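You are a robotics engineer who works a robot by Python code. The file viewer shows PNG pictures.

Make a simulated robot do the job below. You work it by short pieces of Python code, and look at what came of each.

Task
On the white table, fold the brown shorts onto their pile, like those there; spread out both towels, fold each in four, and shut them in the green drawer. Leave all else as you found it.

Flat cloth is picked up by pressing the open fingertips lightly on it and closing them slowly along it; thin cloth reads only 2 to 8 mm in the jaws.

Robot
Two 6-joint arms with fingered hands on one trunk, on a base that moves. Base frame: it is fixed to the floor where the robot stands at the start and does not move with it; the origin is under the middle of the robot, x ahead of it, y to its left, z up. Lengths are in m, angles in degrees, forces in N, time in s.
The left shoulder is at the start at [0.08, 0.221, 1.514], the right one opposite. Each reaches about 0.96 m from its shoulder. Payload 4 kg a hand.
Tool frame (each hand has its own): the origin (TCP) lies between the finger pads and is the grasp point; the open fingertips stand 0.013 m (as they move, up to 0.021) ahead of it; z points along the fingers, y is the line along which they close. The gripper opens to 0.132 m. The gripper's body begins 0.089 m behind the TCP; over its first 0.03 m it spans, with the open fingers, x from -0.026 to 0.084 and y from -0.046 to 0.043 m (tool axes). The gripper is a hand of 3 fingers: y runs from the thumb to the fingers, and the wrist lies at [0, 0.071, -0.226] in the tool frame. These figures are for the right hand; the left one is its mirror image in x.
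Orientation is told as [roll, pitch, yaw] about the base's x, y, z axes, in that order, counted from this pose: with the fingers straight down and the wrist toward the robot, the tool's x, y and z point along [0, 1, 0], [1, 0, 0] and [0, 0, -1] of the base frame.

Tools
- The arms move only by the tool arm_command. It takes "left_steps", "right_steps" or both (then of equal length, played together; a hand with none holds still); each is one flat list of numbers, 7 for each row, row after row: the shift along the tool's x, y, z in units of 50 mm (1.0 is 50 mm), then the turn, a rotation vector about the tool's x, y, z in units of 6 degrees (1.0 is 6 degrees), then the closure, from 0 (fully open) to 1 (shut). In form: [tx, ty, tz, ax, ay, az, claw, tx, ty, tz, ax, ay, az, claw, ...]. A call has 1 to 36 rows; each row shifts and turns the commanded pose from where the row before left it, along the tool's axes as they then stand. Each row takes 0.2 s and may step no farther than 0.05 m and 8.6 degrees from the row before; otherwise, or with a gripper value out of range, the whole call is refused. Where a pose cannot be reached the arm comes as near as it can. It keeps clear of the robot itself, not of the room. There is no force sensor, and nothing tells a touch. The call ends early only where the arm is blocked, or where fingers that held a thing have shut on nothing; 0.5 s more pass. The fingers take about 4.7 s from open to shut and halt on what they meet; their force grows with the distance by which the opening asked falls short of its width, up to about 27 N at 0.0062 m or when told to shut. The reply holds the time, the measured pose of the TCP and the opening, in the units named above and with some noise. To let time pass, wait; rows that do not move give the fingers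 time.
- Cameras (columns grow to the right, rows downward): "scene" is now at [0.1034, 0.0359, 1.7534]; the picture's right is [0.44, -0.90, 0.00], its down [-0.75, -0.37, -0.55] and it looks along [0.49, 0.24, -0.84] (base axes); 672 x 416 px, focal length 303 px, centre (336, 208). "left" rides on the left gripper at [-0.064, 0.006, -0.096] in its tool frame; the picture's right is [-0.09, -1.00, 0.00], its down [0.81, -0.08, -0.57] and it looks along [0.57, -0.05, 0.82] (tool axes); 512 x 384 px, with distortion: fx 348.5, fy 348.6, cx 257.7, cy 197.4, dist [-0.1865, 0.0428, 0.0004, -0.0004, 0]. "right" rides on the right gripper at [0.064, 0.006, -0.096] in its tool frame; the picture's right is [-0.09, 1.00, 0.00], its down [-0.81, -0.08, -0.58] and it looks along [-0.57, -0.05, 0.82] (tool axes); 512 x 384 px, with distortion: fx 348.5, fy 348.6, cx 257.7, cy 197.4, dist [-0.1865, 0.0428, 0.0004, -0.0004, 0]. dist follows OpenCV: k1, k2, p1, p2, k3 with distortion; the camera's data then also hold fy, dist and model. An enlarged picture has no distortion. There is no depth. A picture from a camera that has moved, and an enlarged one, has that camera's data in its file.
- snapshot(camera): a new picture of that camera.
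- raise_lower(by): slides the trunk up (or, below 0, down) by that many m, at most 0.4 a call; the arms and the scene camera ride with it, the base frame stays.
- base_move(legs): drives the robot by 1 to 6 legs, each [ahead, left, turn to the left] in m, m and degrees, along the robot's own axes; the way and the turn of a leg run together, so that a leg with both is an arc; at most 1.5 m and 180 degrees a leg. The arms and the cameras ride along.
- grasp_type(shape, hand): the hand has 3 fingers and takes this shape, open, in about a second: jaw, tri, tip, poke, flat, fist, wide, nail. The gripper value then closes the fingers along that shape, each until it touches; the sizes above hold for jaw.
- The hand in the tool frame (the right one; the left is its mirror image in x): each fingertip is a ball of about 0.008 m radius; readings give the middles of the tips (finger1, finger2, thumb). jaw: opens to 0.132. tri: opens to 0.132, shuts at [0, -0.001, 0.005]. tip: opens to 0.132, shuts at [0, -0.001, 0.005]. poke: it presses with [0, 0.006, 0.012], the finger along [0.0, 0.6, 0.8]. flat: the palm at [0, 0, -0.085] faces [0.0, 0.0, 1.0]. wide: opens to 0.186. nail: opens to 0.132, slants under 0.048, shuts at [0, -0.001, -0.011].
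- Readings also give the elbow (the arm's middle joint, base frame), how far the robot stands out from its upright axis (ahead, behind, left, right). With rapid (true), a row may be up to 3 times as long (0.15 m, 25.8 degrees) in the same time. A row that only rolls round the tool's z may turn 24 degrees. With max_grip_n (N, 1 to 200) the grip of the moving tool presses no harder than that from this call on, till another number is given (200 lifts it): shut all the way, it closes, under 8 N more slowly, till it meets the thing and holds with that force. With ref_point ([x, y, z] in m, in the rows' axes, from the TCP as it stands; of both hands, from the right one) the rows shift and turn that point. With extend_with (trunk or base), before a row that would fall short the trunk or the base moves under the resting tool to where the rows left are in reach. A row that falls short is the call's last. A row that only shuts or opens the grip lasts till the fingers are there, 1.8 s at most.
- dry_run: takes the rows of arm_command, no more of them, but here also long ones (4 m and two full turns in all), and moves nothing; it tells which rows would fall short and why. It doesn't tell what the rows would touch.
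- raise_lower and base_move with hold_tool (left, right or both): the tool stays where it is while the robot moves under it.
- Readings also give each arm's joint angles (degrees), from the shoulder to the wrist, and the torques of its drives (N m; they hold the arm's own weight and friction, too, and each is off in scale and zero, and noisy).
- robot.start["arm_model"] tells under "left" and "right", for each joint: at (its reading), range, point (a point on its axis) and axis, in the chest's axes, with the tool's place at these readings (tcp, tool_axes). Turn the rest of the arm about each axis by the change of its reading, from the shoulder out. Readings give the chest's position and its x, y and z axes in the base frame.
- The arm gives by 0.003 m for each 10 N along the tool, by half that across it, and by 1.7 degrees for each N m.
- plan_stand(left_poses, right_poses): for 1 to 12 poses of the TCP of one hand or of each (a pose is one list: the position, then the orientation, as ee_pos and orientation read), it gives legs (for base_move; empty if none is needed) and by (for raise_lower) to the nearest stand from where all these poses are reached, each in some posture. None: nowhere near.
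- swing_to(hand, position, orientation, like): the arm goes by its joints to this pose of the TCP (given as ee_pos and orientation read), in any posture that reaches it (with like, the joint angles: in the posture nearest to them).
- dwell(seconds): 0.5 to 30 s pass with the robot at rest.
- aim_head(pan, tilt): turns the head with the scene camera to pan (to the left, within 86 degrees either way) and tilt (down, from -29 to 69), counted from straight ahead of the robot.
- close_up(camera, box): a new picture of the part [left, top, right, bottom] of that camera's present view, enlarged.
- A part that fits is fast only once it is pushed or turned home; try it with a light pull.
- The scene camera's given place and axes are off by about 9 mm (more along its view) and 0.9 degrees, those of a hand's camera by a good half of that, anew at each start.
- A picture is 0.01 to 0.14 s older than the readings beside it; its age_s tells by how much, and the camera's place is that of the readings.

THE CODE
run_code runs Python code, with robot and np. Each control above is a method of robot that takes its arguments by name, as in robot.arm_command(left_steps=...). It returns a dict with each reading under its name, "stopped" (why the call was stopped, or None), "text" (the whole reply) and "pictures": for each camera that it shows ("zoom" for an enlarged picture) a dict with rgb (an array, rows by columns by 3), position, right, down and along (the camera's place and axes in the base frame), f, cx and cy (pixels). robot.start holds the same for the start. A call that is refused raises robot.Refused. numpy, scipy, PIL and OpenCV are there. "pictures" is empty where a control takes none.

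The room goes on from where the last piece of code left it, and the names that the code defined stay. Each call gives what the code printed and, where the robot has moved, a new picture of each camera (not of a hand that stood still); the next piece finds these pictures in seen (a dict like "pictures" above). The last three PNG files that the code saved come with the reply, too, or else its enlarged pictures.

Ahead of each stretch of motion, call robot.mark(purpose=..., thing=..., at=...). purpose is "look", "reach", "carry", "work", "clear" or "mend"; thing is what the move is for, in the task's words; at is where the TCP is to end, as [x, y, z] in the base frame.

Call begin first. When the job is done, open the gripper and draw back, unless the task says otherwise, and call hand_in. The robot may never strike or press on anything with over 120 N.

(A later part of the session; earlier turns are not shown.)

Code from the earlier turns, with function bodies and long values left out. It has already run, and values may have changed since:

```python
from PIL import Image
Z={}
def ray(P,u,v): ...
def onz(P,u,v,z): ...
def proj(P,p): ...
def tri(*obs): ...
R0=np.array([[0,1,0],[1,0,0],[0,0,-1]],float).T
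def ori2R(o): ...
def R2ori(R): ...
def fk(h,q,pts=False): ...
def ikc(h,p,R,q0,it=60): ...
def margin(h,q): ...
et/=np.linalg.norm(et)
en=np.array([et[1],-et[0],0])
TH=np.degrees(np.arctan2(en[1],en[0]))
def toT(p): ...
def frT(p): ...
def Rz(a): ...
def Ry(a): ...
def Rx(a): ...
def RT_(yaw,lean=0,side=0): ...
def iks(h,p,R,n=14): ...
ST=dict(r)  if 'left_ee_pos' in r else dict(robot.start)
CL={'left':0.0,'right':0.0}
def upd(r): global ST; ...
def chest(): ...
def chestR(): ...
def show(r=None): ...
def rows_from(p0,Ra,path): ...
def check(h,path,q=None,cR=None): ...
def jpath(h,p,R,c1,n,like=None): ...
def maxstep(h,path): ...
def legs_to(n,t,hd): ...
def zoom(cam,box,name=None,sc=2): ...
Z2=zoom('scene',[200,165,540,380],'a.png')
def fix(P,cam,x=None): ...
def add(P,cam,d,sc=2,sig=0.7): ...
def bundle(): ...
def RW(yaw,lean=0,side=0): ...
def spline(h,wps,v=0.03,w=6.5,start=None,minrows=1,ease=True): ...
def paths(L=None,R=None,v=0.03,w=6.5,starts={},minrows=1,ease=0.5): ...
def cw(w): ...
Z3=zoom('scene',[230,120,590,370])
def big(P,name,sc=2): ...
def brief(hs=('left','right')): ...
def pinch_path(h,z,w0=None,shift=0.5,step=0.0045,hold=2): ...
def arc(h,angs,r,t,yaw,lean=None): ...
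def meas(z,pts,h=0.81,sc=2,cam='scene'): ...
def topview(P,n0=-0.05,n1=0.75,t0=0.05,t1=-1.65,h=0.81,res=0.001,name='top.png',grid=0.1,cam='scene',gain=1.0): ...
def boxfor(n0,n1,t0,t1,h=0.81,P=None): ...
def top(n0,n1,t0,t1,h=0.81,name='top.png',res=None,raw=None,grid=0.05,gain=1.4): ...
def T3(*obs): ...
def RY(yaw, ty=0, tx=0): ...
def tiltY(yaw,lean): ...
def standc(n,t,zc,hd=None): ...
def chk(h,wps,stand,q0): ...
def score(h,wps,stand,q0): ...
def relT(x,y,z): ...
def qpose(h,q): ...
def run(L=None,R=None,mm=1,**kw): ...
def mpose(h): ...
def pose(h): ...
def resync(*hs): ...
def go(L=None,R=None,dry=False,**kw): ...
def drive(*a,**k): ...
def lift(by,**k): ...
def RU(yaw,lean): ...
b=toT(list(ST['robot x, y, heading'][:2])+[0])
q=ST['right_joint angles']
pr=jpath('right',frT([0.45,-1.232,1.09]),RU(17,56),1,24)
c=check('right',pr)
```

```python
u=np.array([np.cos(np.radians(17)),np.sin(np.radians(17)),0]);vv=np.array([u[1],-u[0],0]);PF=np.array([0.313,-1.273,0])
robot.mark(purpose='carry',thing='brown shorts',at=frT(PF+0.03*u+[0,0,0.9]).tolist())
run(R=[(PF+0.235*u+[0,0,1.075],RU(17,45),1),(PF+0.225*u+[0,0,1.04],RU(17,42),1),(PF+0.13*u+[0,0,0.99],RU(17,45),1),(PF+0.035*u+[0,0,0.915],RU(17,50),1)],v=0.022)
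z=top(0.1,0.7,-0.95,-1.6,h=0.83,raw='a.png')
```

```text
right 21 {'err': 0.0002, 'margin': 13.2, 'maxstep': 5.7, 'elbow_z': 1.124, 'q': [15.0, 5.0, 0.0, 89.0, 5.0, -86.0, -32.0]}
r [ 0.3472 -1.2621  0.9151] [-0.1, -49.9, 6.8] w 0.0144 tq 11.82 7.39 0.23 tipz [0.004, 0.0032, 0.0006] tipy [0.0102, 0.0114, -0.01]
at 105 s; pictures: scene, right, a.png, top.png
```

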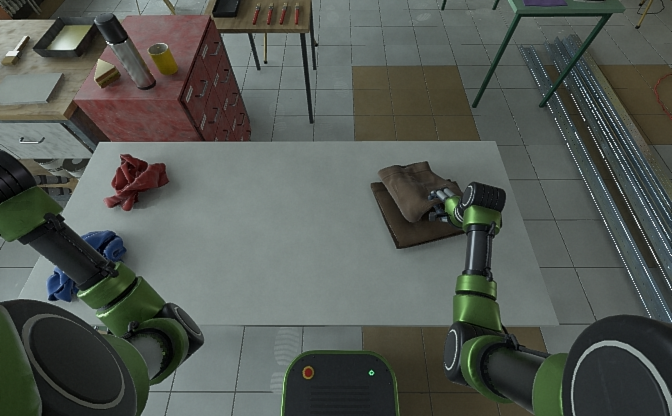

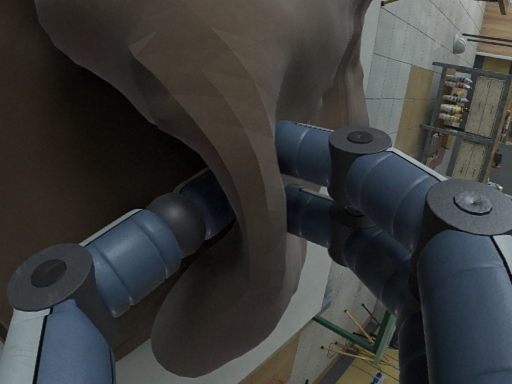

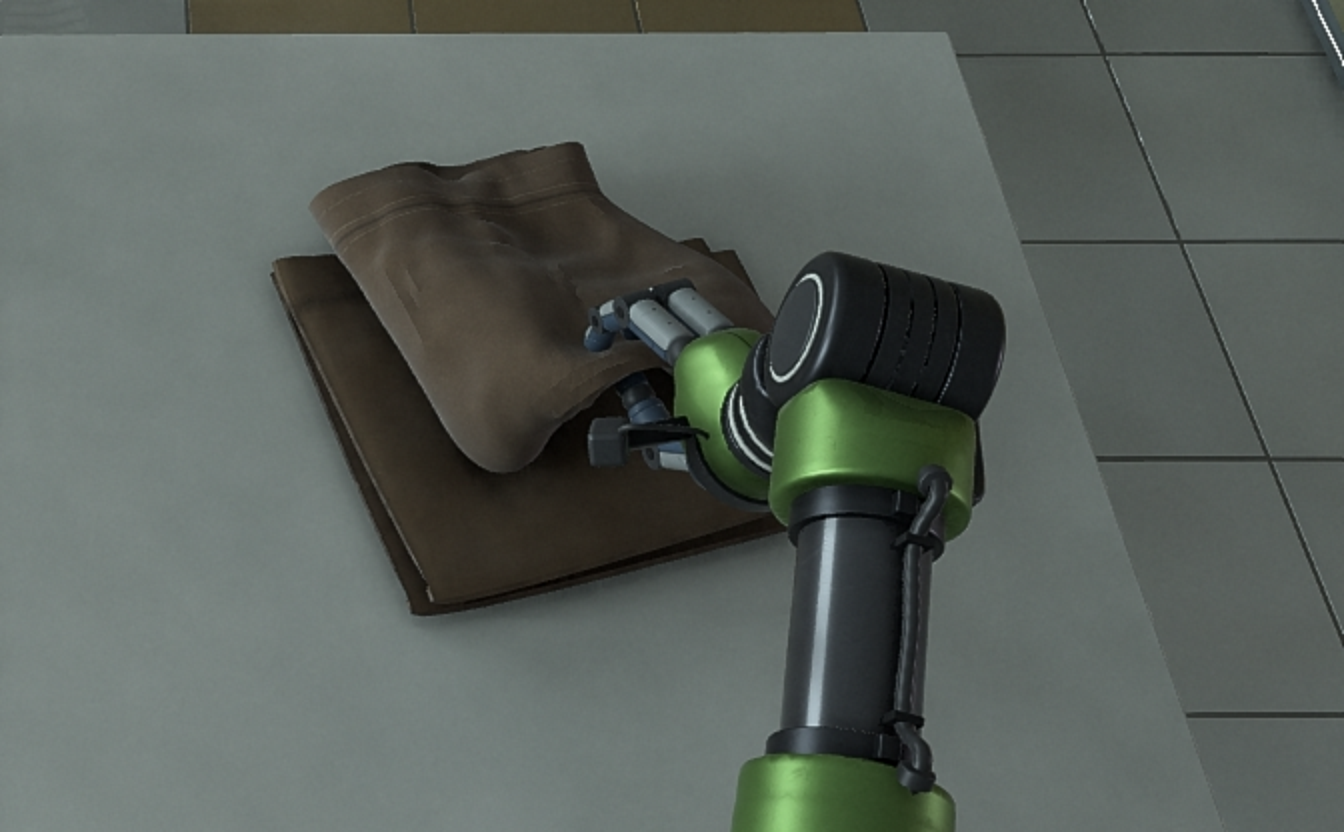

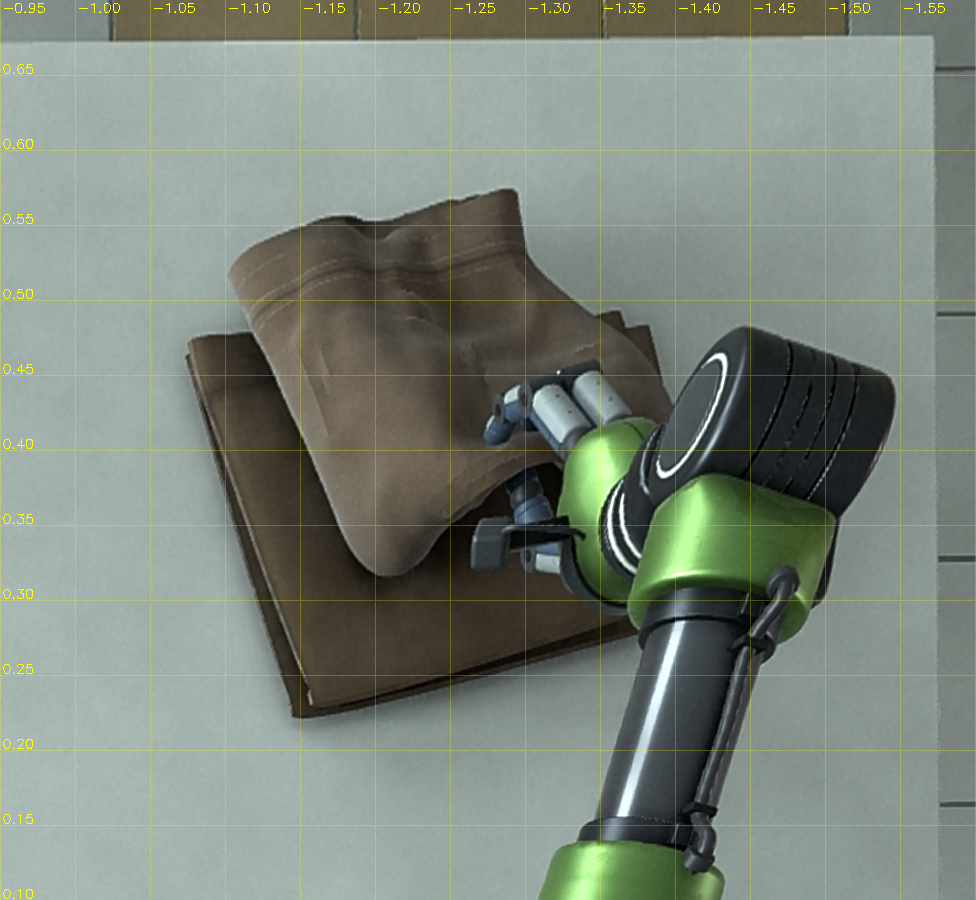

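```python
def bright(z,name,g=2.2,sc=2):
    a=np.clip(255*(z['rgb']/255.*g)**0.8,0,255).astype('u1');Image.fromarray(a).resize((a.shape[1]*sc,a.shape[0]*sc),Image.BICUBIC).save(name)
bright(zoom('scene',[370,150,485,235]),'a.png');bright(robot.snapshot(camera='right')['pictures']['right'],'b.png')
```

```text
at 108 s; pictures: a.png, b.png
```

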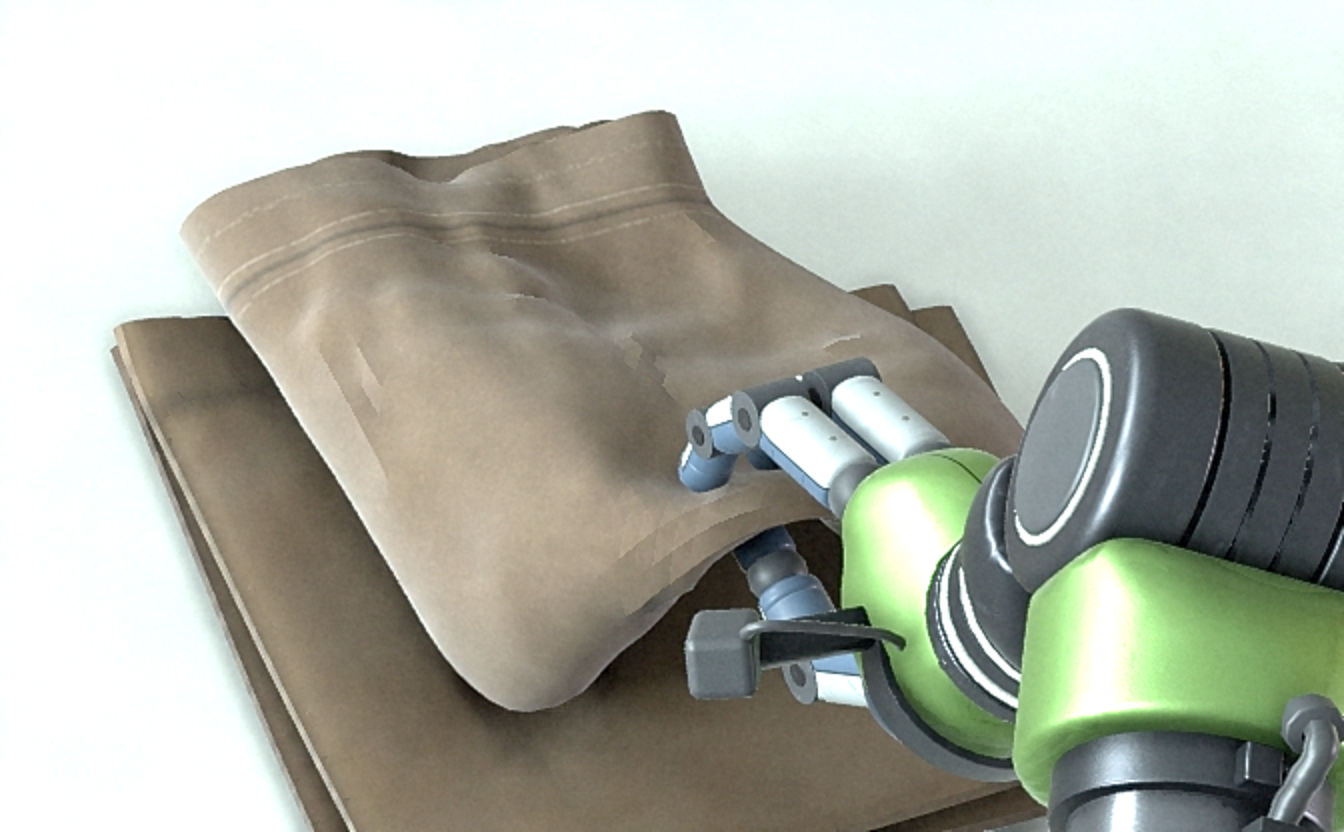

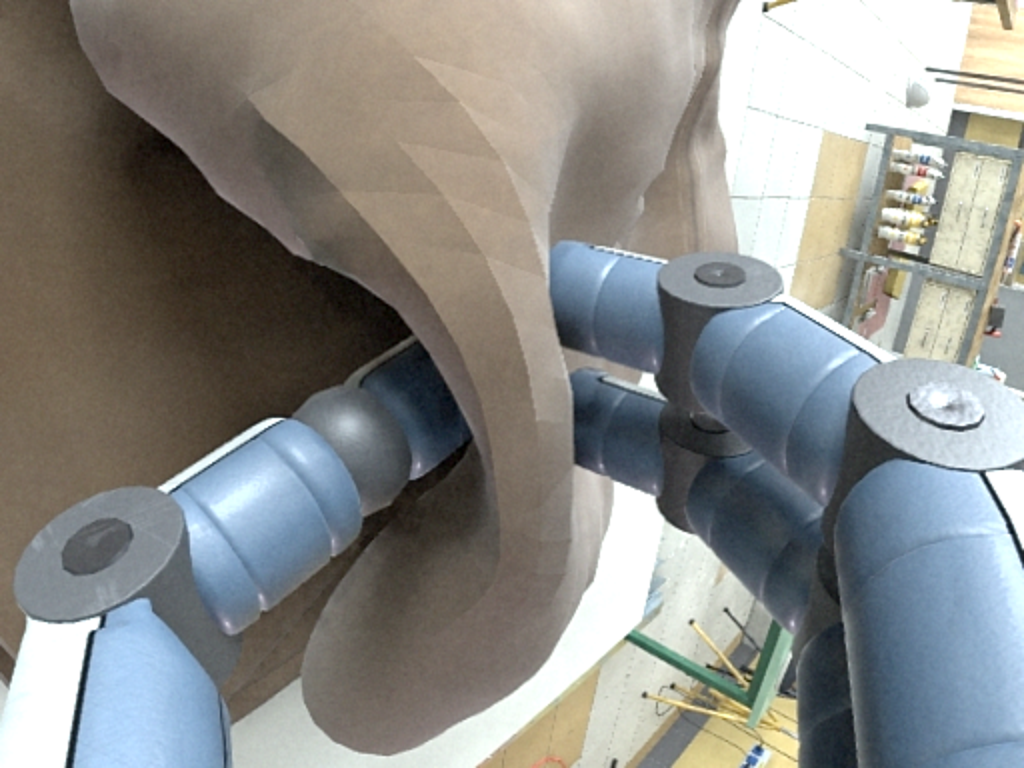

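```python
robot.mark(purpose='mend',thing='brown shorts',at=frT(PF-0.11*u+0.1*vv+[0,0,0.89]).tolist())
run(R=[(PF-0.0*u+[0,0,0.885],RU(17,53),1),(PF-0.04*u+[0,0,0.862],RU(17,55),1)],v=0.015)
run(R=[(PF-0.041*u+[0,0,0.866],RU(17,55),cw(.036)),(PF-0.095*u+[0,0,0.868],RU(17,52),cw(.045)),(PF-0.12*u+0.09*vv+[0,0,0.89],RU(17,50),cw(.06))],v=0.02,ease=0.2)
z=top(0.1,0.7,-0.95,-1.6,h=0.84,raw='a.png');bright(robot.snapshot(camera='right')['pictures']['right'],'b.png')
```

```text
right 8 {'err': 0.0001, 'margin': 30.0, 'maxstep': 2.2, 'elbow_z': 1.117, 'q': [23.0, -5.0, 0.0, 90.0, 10.0, -74.0, -42.0]}
r [ 0.2763 -1.2838  0.8623] [-0.3, -55.0, 7.0] w 0.0144 tq 7.0 6.79 0.12 tipz [0.004, 0.0032, 0.0006] tipy [0.0102, 0.0114, -0.01]
right 15 {'err': 0.0002, 'margin': 28.8, 'maxstep': 3.0, 'elbow_z': 1.117, 'q': [41.0, -2.0, 0.0, 93.0, 8.0, -86.0, -58.0]}
r [ 0.2262 -1.3941  0.8896] [0.1, -50.3, 6.4] w 0.0596 tq 8.9 7.3 0.25 tipz [0.0049, 0.0056, 0.0055] tipy [0.0371, 0.0383, -0.0385]
at 115 s; pictures: scene, right, a.png, top.png, b.png
```

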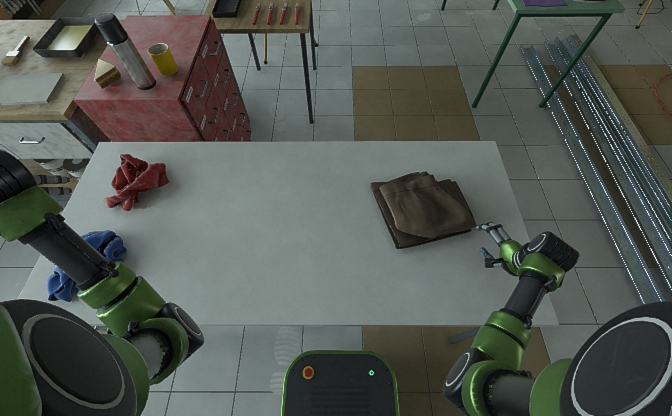

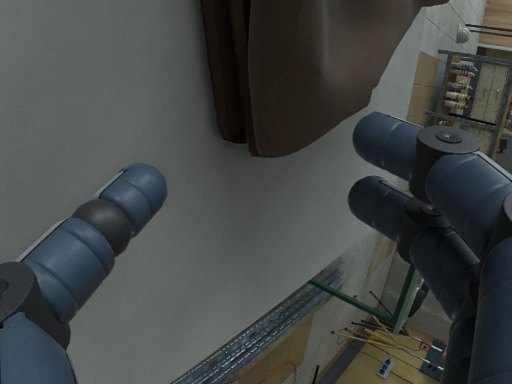

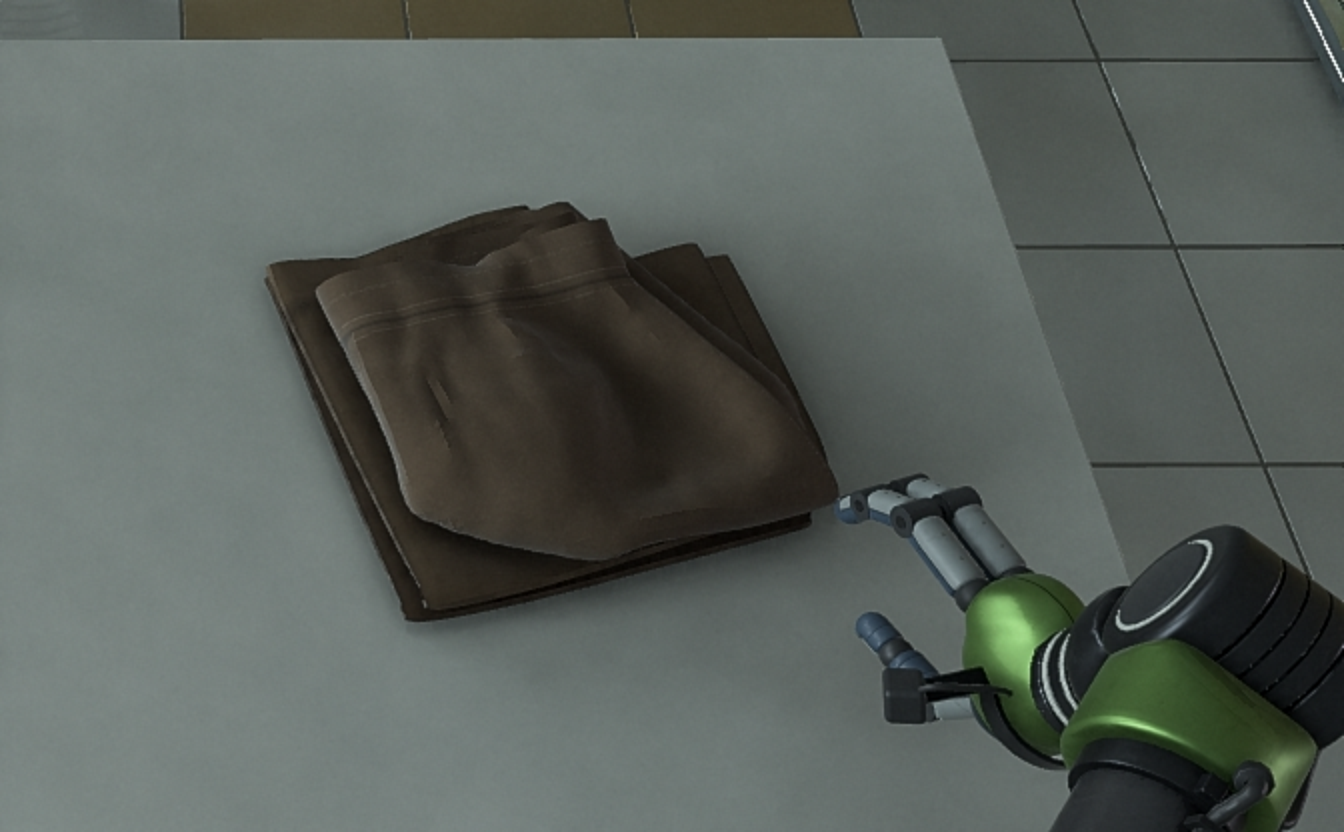

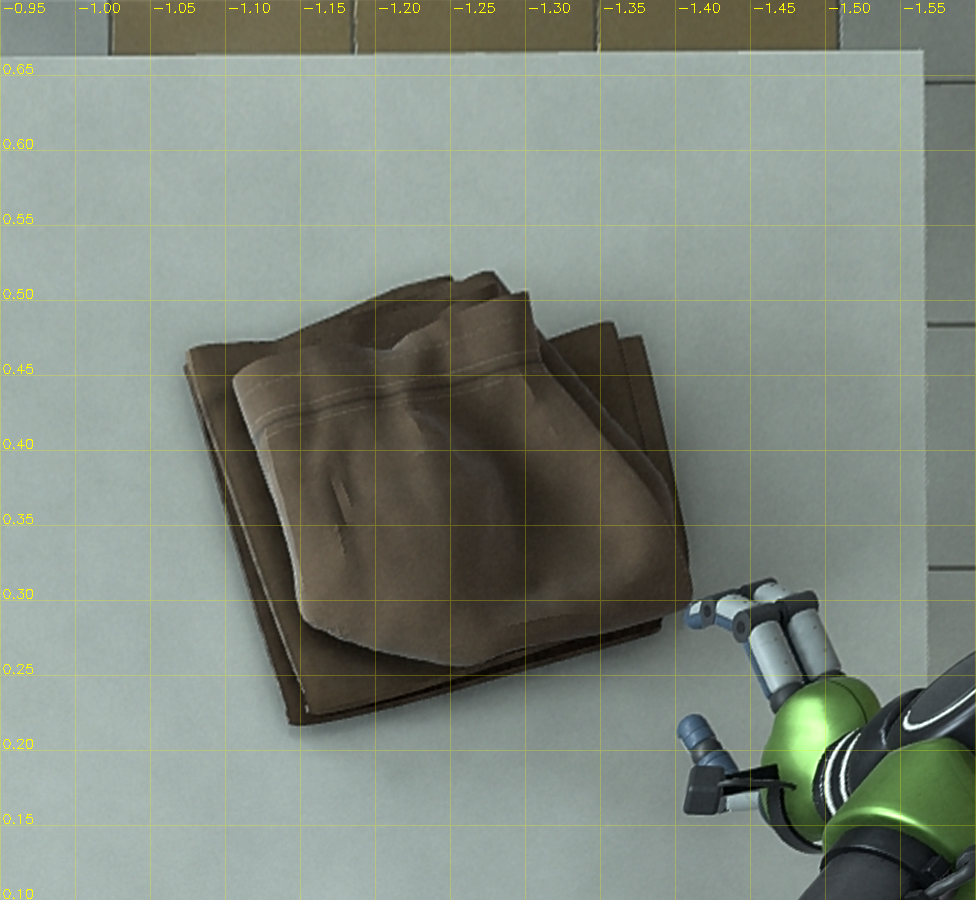

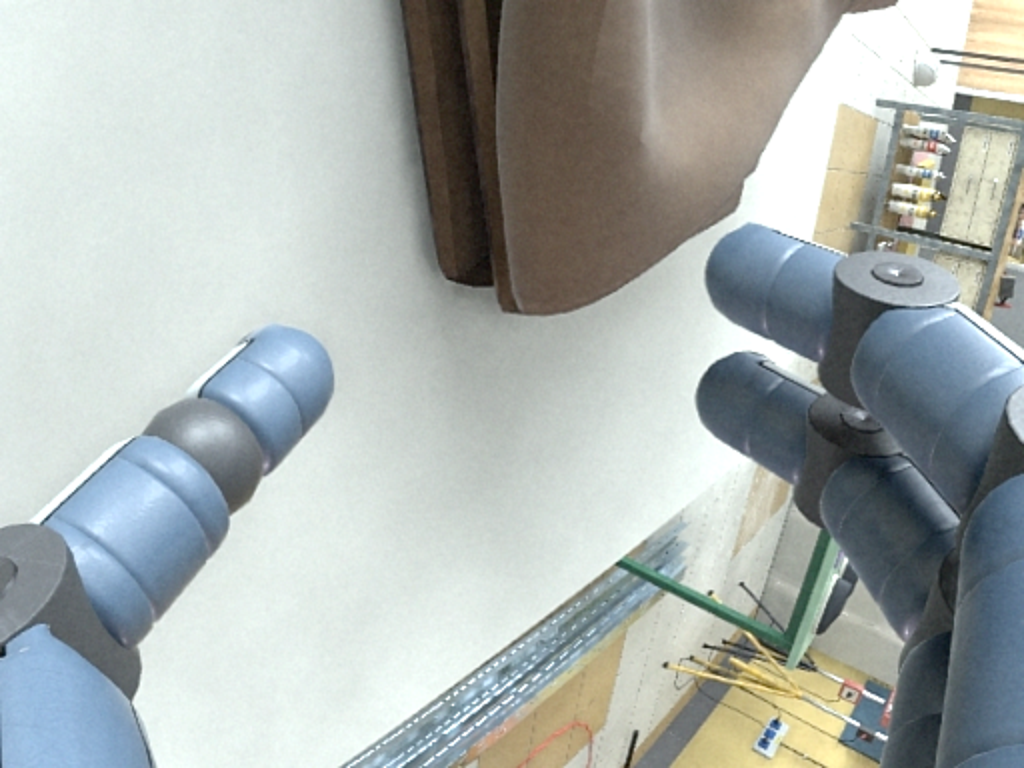

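```python
HR6=seen['right']
T3((Z[0],'scene',1141,475),(Z3,'scene',1210.5,362.5),(Z2,'scene',1267,373),(HR6,'right',505,310))
T3((Z[0],'scene',1120,528),(Z2,'scene',1252,394),(HR6,'right',445,282),(z,'scene',810,527))
T3((Z[0],'scene',545,700),(z,'scene',428,608))
T3((Z[0],'scene',518,735),(z,'scene',410,620))
T3((HR6,'right',530,314),(z,'scene',838,497))
meas(z,[(410,515),(600,560),(720,535),(318,290),(605,219)],h=0.85)
show()
```

```text
[ 0.3098 -1.414   0.8213] [0.001  0.0012 0.0011 0.0029]
[ 0.2952 -1.4048  0.808 ] [0.0014 0.0013 0.0016 0.0012]
[ 0.2281 -1.1574  0.8327] [0.0005 0.0005]
[ 0.2278 -1.1498  0.815 ] [0.0005 0.0005]
[ 0.2989 -1.409   0.838 ] [0.0019 0.0019]
(410, 515) [ 0.28   -1.1493  0.85  ]
(600, 560) [ 0.2514 -1.2573  0.85  ]
(720, 535) [ 0.268  -1.3303  0.85  ]
(318, 290) [ 0.4404 -1.1051  0.85  ]
(605, 219) [ 0.4977 -1.2977  0.85  ]
t 115.3 stopped None base [0.3422, -0.2122, -10.3] baseT [-0.2614 -0.9716] chest z 1.4935
  left T [ 0.1789 -0.3255  1.2242] ori [36.9, 15.6, -82.0] w 0.132 q [45.2, 14.6, 0.0, 125.9, -29.8, -80.4, -120.1]
     tips [[-0.0119, 0.0737, 0.0064], [0.0121, 0.0743, 0.0051], [-0.0006, -0.0743, 0.0041]] tq [0.63, 15.18, -0.34, 5.62, -0.3, 0.76, 0.14]
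  right T [ 0.2262 -1.3941  0.8896] ori [0.1, -50.3, 6.4] w 0.0596 q [40.9, -1.6, 0.0, 93.1, 8.8, -86.0, -57.9]
     tips [[0.0125, 0.0371, 0.0049], [-0.012, 0.0383, 0.0056], [0.0005, -0.0385, 0.0055]] tq [-0.08, 8.9, -0.14, 7.3, 0.35, 0.25, 0.02]
at 115 s; pictures: none, as the robot has not moved
```

```python
pl=jpath('left',frT(relT(0.44,0.13,0.93)),RU(-15,55),cw(.06),26,like=[-15,0,0,95,10,-80,10])
for a in pl[::4]: print(toT(a[0]),R2ori(a[1]).round())
c=check('left',pl);print(c,maxstep('left',pl))
if c['err']<0.001 and maxstep('left',pl)[1]<8.5:
    robot.mark(purpose='mend',thing='brown shorts',at=frT([0.15,-1.12,0.93]).tolist())
    go(pl);drive(-0.29,-1.24,hold_tool='right');show()
    z=top(0.1,0.7,-0.95,-1.6,h=0.84,raw='a.png');bright(robot.snapshot(camera='left')['pictures']['left'],'b.png',g=1.6)
```

```text
[ 0.1909 -0.3372  1.2172] [ 38.  14. -82.]
[ 0.2493 -0.4106  1.1787] [ 45.   2. -85.]
[ 0.2981 -0.5177  1.1309] [ 50. -15. -87.]
[ 0.3122 -0.6353  1.0793] [ 51. -35. -85.]
[ 0.2877 -0.7358  1.0259] [ 41. -51. -74.]
[ 0.2387 -0.8032  0.9755] [ 20. -58. -49.]
[ 0.1884 -0.8372  0.9368] [  2. -56. -29.]
{'err': np.float64(0.0), 'margin': np.float64(22.0), 'maxstep': np.float64(5.7), 'elbow_z': np.float64(1.117), 'q': [-14.0, -24.0, 0.0, 117.0, 0.0, -78.0, -1.0]} (np.float64(0.032970132177319776), np.float64(4.859215486524528))
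t 127.7 stopped None base [0.2683, -0.4694, -10.5] baseT [-0.2873 -1.2379] chest z 1.4935
  left T [ 0.1508 -1.1113  0.9298] ori [0.4, -55.0, -25.9] w 0.0608 q [-14.3, -24.1, 0.0, 117.4, 0.0, -78.3, -0.7]
     tips [[-0.0125, 0.0383, 0.0052], [0.0122, 0.0386, 0.0047], [-0.0005, -0.0396, 0.0033]] tq [0.7, 1.39, -0.32, 7.04, 0.12, 0.33, 0.02]
  right T [ 0.2256 -1.3963  0.889 ] ori [0.1, -50.0, 6.4] w 0.0596 q [-4.9, -10.5, 0.0, 102.0, 2.2, -81.6, -12.3]
     tips [[0.0125, 0.0371, 0.0049], [-0.012, 0.0383, 0.0056], [0.0005, -0.0385, 0.0055]] tq [-0.37, 5.74, 0.12, 7.44, 0.15, 0.42, 0.11]
at 128 s; pictures: scene, left, a.png, top.png, b.png
```

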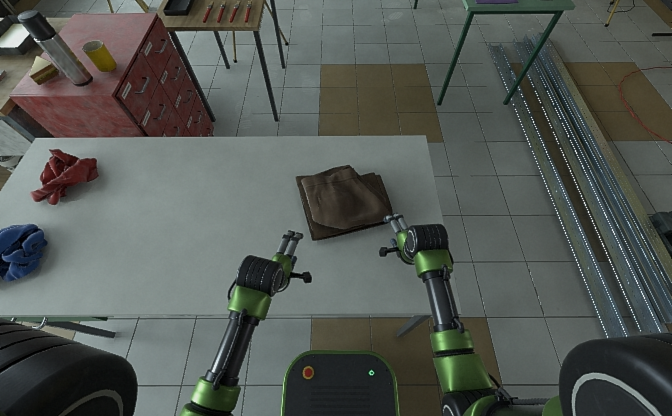

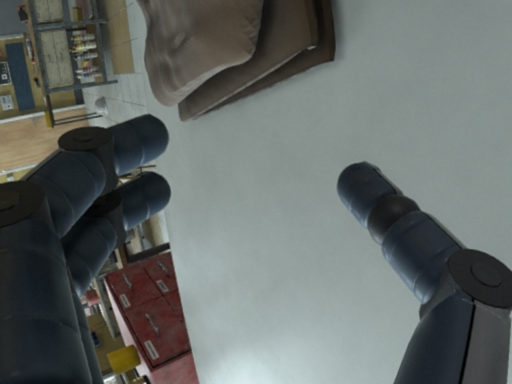

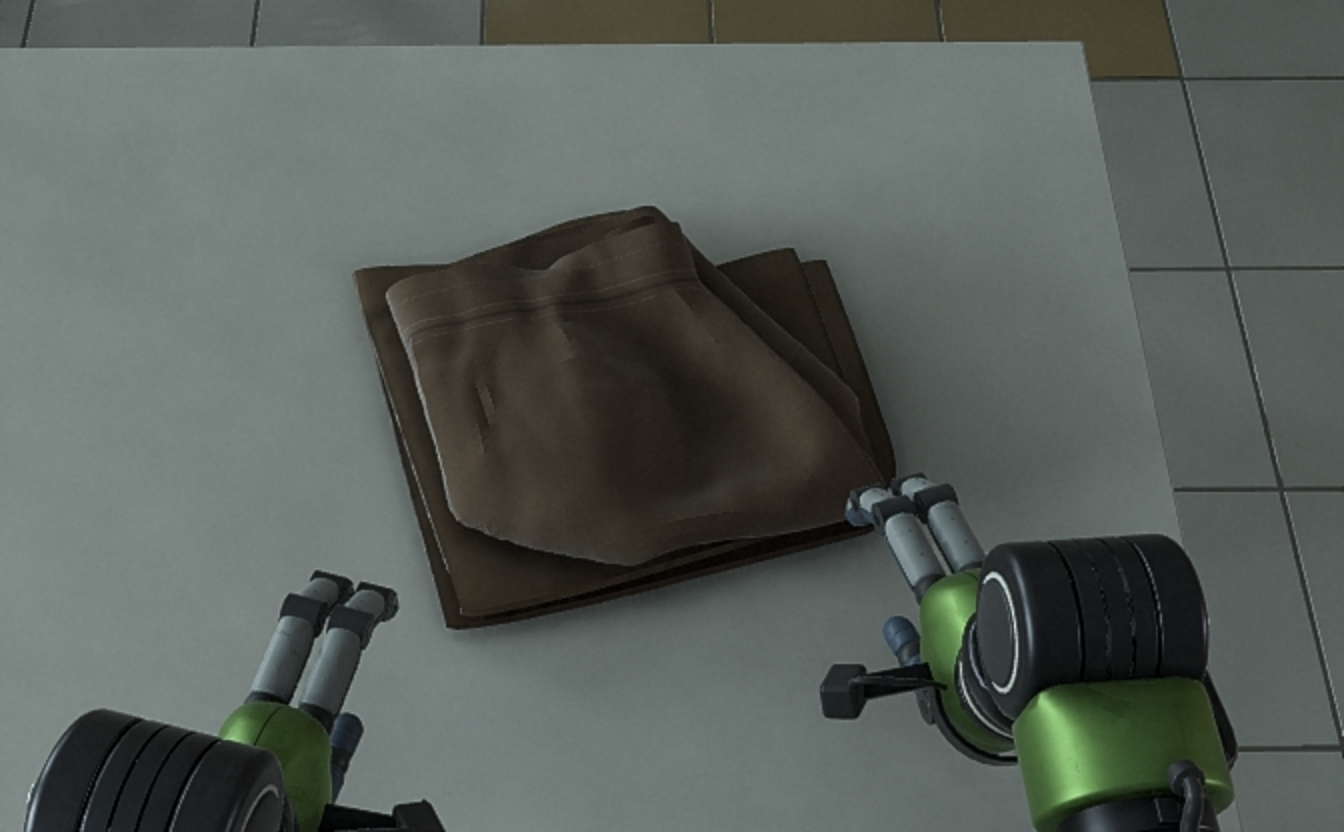

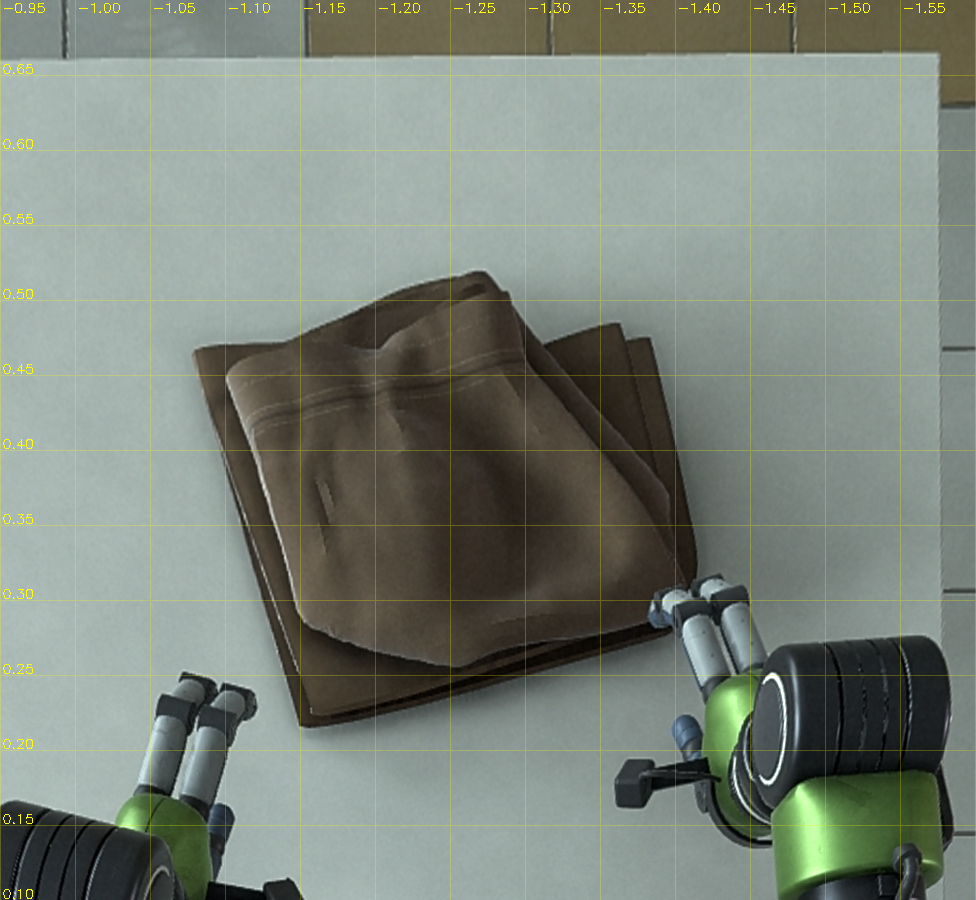

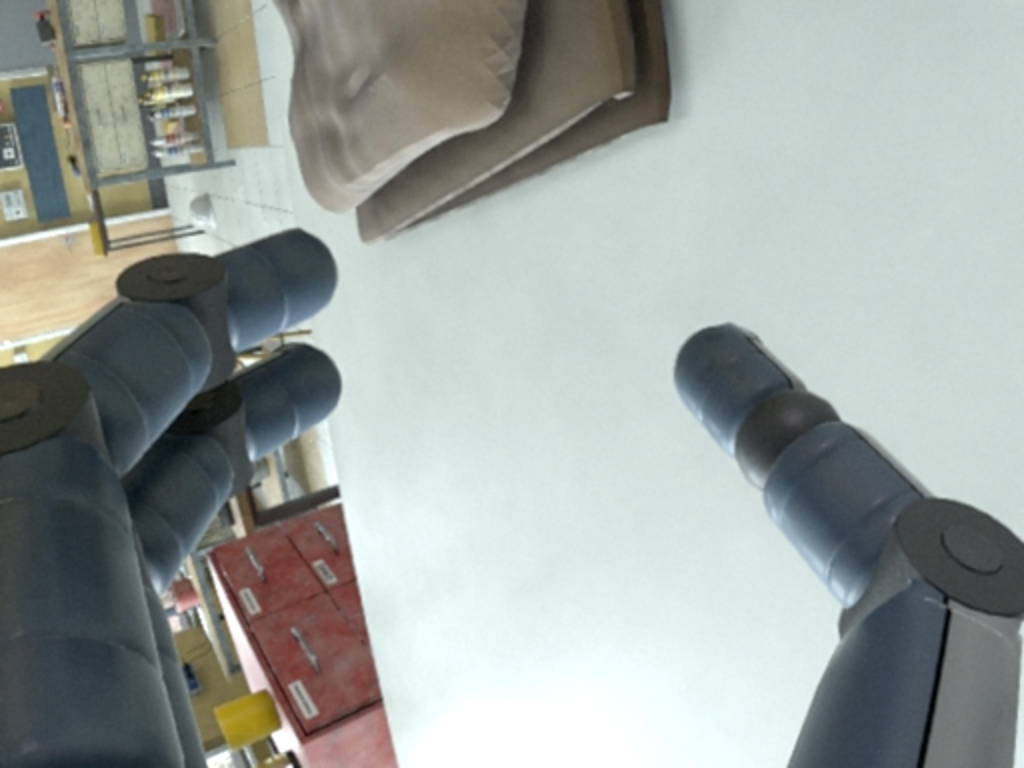

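```python
def W2T(v): return np.array([v@en,v@et,v[2]])
def tcp_thumb(th,R,w): return np.array(th)-W2T(R@np.array([0,-(w/2+0.0085),0.004]))
def tcp_fing(fp,R,w): return np.array(fp)-W2T(R@np.array([0,(w/2+0.008),0.005]))
def dirv(a): return np.array([np.cos(np.radians(a)),np.sin(np.radians(a)),0])
Rr=RU(25,10);th=np.array([0.287,-1.371,0])-0.015*dirv(25)+[0,0,0.836]
g=tcp_thumb(th,Rr,0.046);print(g)
robot.mark(purpose='mend',thing='brown shorts',at=frT(g).tolist())
run(R=[(g+[-0.012,-0.004,0.05],RU(24,16),cw(.046)),(g+[-0.002,0,0.02],Rr,cw(.046)),(g,Rr,cw(.046))],v=0.018)
bright(robot.snapshot(camera='right')['pictures']['right'],'b.png',g=1.8)
```

```text
[ 0.3009 -1.3645  0.8454]
right 11 {'err': 0.0038, 'margin': 0.0, 'maxstep': 8.6, 'elbow_z': 1.117, 'q': [-12.0, 30.0, 0.0, 47.0, -7.0, -107.0, -14.0]}
Traceback (most recent call last):
  File "code48", line 9, in <module>
    run(R=[(g+[-0.012,-0.004,0.05],RU(24,16),cw(.046)),(g+[-0.002,0,0.02],Rr,cw(.046)),(g,Rr,cw(.046))],v=0.018)
    ~~~^^^^^^^^^^^^^^^^^^^^^^^^^^^^^^^^^^^^^^^^^^^^^^^^^^^^^^^^^^^^^^^^^^^^^^^^^^^^^^^^^^^^^^^^^^^^^^^^^^^^^^^^^
  File "code33", line 12, in run
    if not ok: raise RuntimeError('path not feasible; nothing moved')
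               ^^^^^^^^^^^^^^^^^^^^^^^^^^^^^^^^^^^^^^^^^^^^^^^^^^^^^^
RuntimeError: path not feasible; nothing moved
at 128 s; pictures: none, as the robot has not moved
```

```python
Rr=RU(25,12);g=tcp_thumb(th,Rr,0.046);print(g)
run(R=[(g+[-0.014,-0.005,0.04],RU(24,26),cw(.046)),(g+[-0.003,0,0.016],RU(25,16),cw(.046)),(g,Rr,cw(.046))],v=0.018)
bright(robot.snapshot(camera='right')['pictures']['right'],'b.png',g=1.8)
```

```text
[ 0.3006 -1.3647  0.8465]
right 8 {'err': 0.0, 'margin': 6.3, 'maxstep': 10.3, 'elbow_z': 1.117, 'q': [-11.0, 28.0, 0.0, 51.0, -7.0, -107.0, -14.0]}
r [ 0.3005 -1.364   0.8471] [0.1, -12.1, 14.5] w 0.0452 tq 17.84 6.11 -0.26 tipz [0.0049, 0.0053, 0.0037] tipy [0.031, 0.031, -0.0323]
at 130 s; pictures: scene, right, b.png
```

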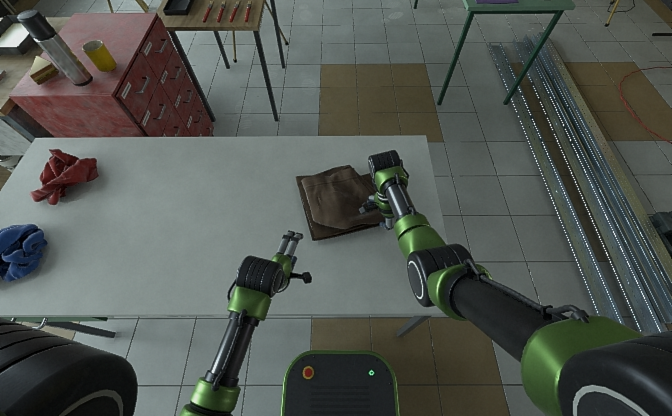

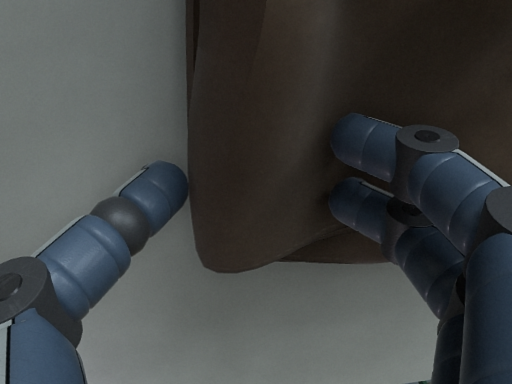

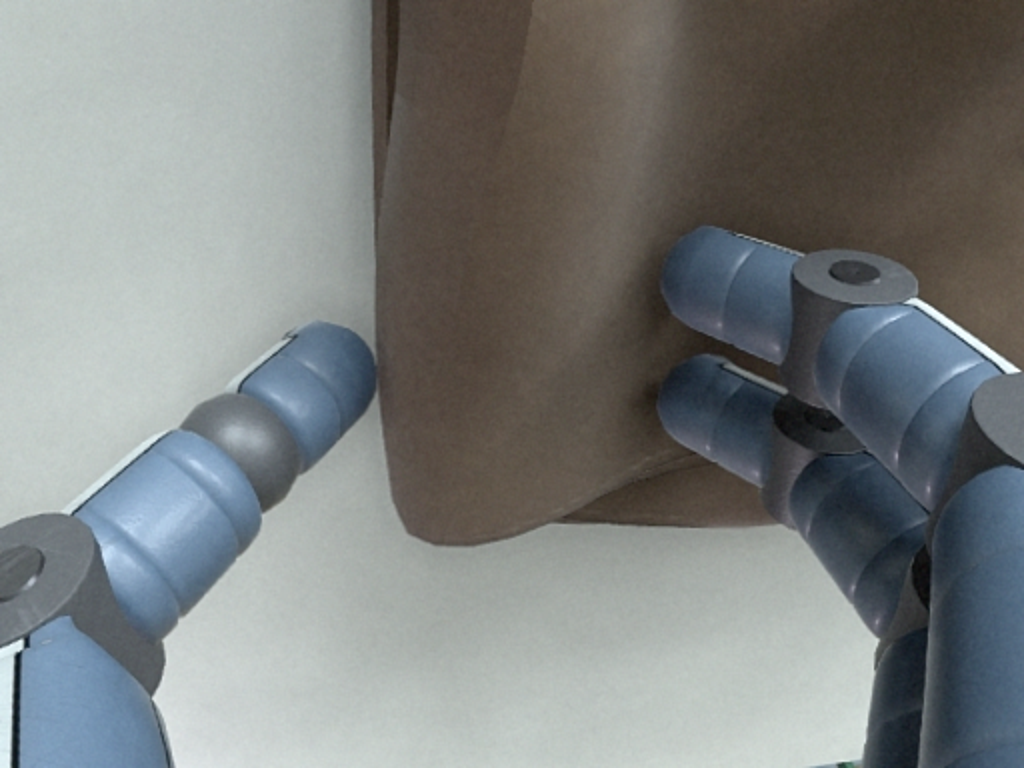

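```python
def pinch2(h,z1,w1=0.008,shift=0.45,step=0.0045,hold=2):
    p,R=pose(h);w0=0.132*(1-CL[h]);n=int(np.ceil(w0/step));out=[]
    y=R[:,1].copy();y[2]=0
    for k in range(1,n+1):
        w=w0*(1-k/n);s=min(1,(w0-w)/(w0-w1));q=p+y*shift*(w0-w1)*s;q[2]=p[2]+(z1-p[2])*s;out.append((q,R,cw(w)))
    return out+[out[-1]]*hold
go(R=pinch2('right',0.843,w1=0.012));brief(['right'])
G4=toT(pose('right')[0]);print(G4)
run(R=[(G4+[0.004,-0.003,0.03],RU(28,28),1),(G4+[0.018,-0.012,0.075],RU(32,45),1)],v=0.015)
z=top(0.1,0.7,-0.95,-1.6,h=0.85,raw='a.png');bright(robot.snapshot(camera='left')['pictures']['left'],'b.png',g=1.6)
```

```text
r [ 0.314  -1.3576  0.8436] [0.2, -12.1, 14.5] w 0.0144 tq 18.66 6.63 -0.15 tipz [0.0027, 0.0033, 0.0007] tipy [0.0104, 0.0112, -0.0098]
[ 0.3141 -1.3583  0.843 ]
right 8 {'err': 0.0, 'margin': 10.9, 'maxstep': 7.8, 'elbow_z': 1.132, 'q': [-4.0, 10.0, 0.0, 85.0, 2.0, -91.0, -28.0]}
r [ 0.3318 -1.3699  0.9179] [0.1, -44.9, 21.5] w 0.0144 tq 13.55 8.46 0.32 tipz [0.003, 0.0044, 0.0006] tipy [0.0112, 0.0116, -0.0091]
at 136 s; pictures: scene, right, a.png, top.png, b.png
```

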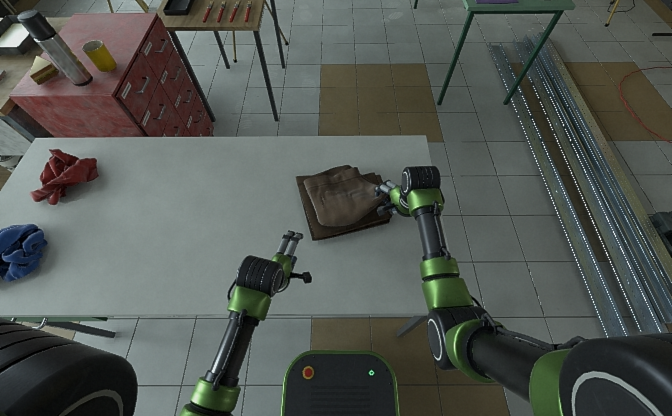

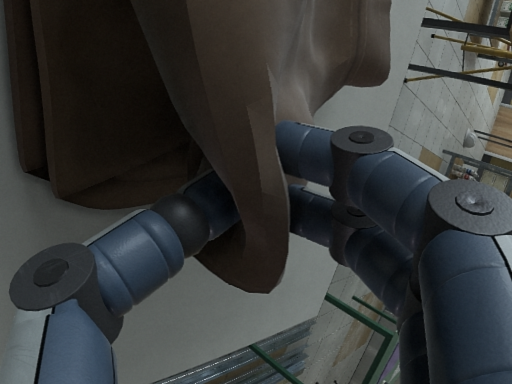

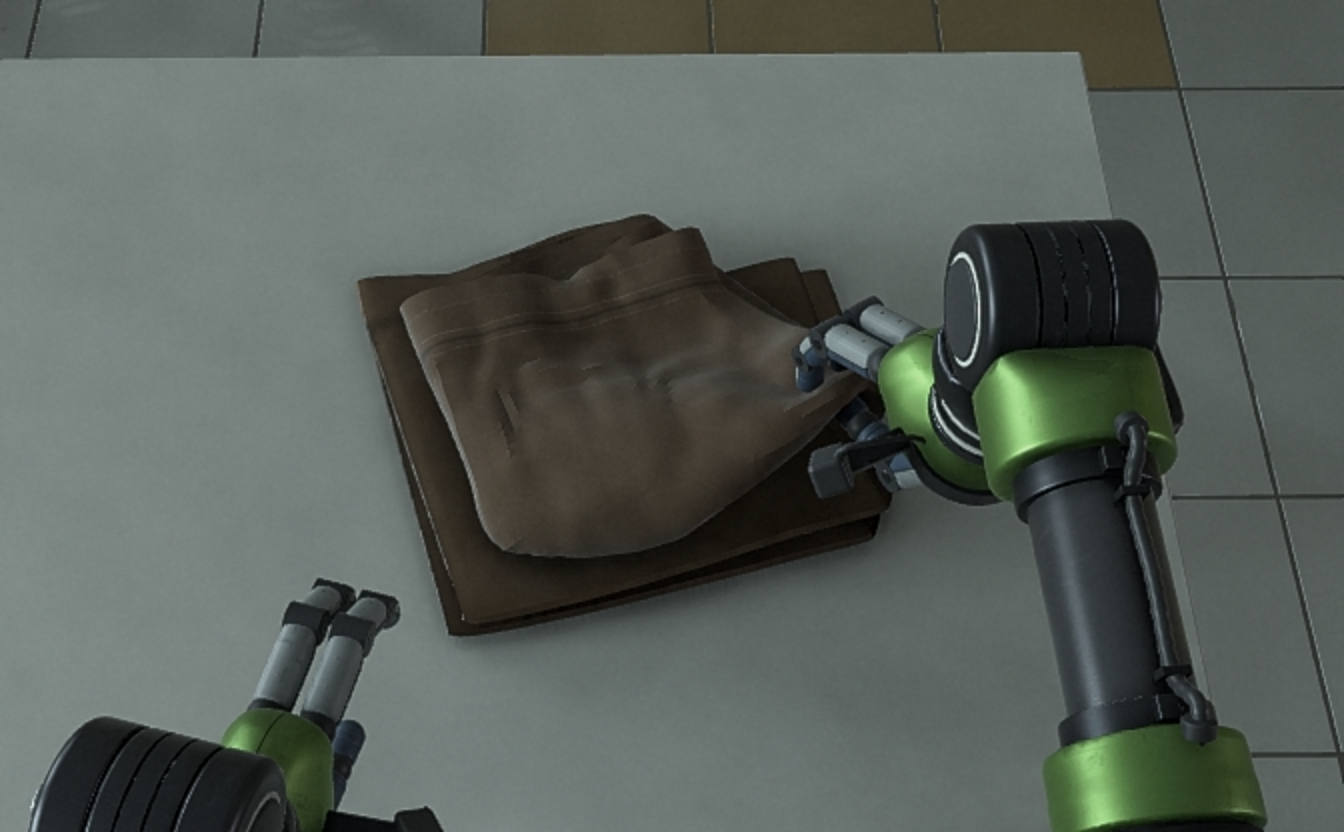

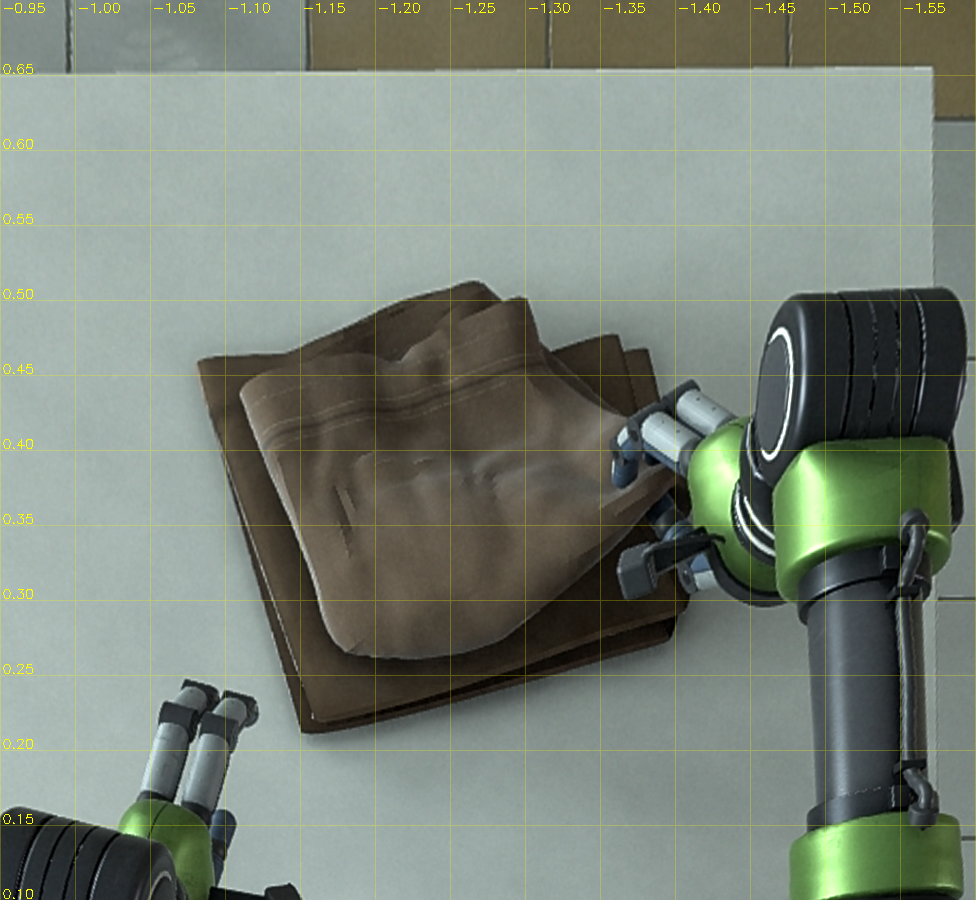

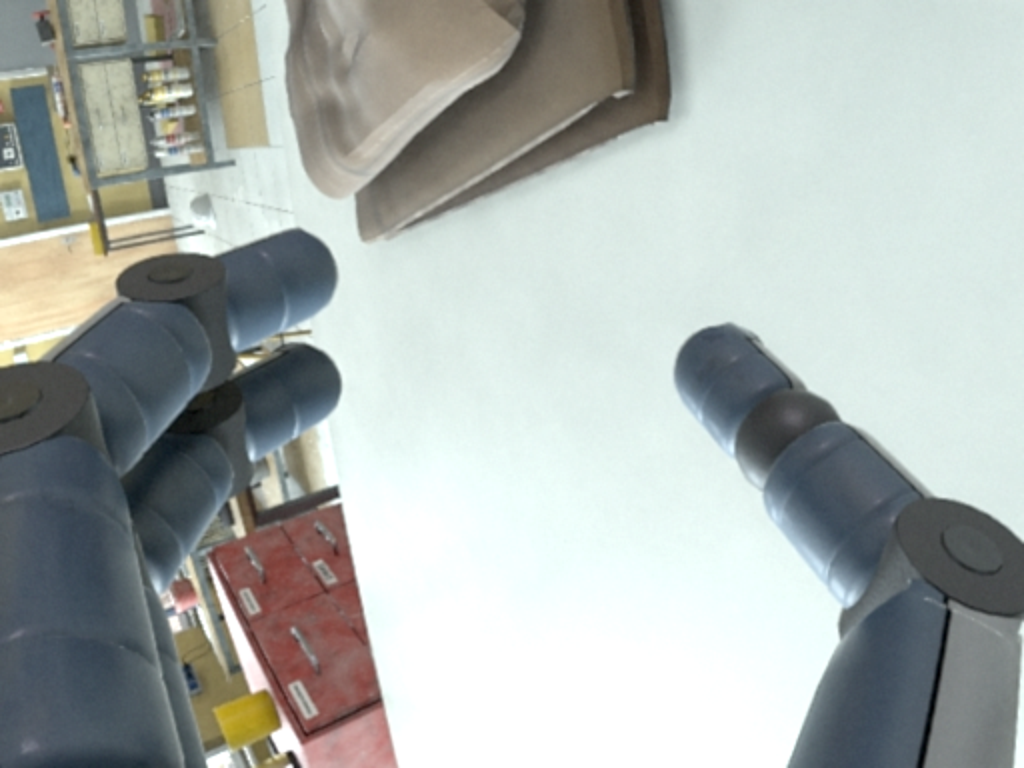

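```python
Rl=RU(-15,30);gl=tcp_thumb([0.235,-1.215,0.875],Rl,0.046)
robot.mark(purpose='mend',thing='brown shorts',at=frT(gl).tolist())
run(L=[(gl,Rl,cw(.046))],R=[([0.335,-1.39,0.925],RU(36,47),1)],v=0.02)
z=top(0.15,0.6,-1.0,-1.5,h=0.845,raw='a.png');HL7=robot.snapshot(camera='left')['pictures']['left'];bright(HL7,'b.png',g=1.6)
```

```text
left 10 {'err': 0.0, 'margin': 10.4, 'maxstep': 4.7, 'elbow_z': 1.117, 'q': [-24.0, 12.0, 0.0, 83.0, 2.0, -105.0, 10.0]}
right 10 {'err': 0.0, 'margin': 23.8, 'maxstep': 1.0, 'elbow_z': 1.131, 'q': [-0.0, 10.0, 0.0, 86.0, 4.0, -90.0, -35.0]}
l [ 0.2597 -1.2218  0.8942] [0.0, -30.0, -25.3] w 0.0458 tq 14.6 6.48 -0.05 tipz [0.0051, 0.0053, 0.0033] tipy [0.0314, 0.03, -0.0317]
r [ 0.3353 -1.3902  0.9246] [-0.3, -46.9, 25.7] w 0.0144 tq 13.87 8.22 0.16 tipz [0.0039, 0.0044, 0.0006] tipy [0.0116, 0.0116, -0.0091]
at 140 s; pictures: scene, right, left, a.png, top.png, b.png
```

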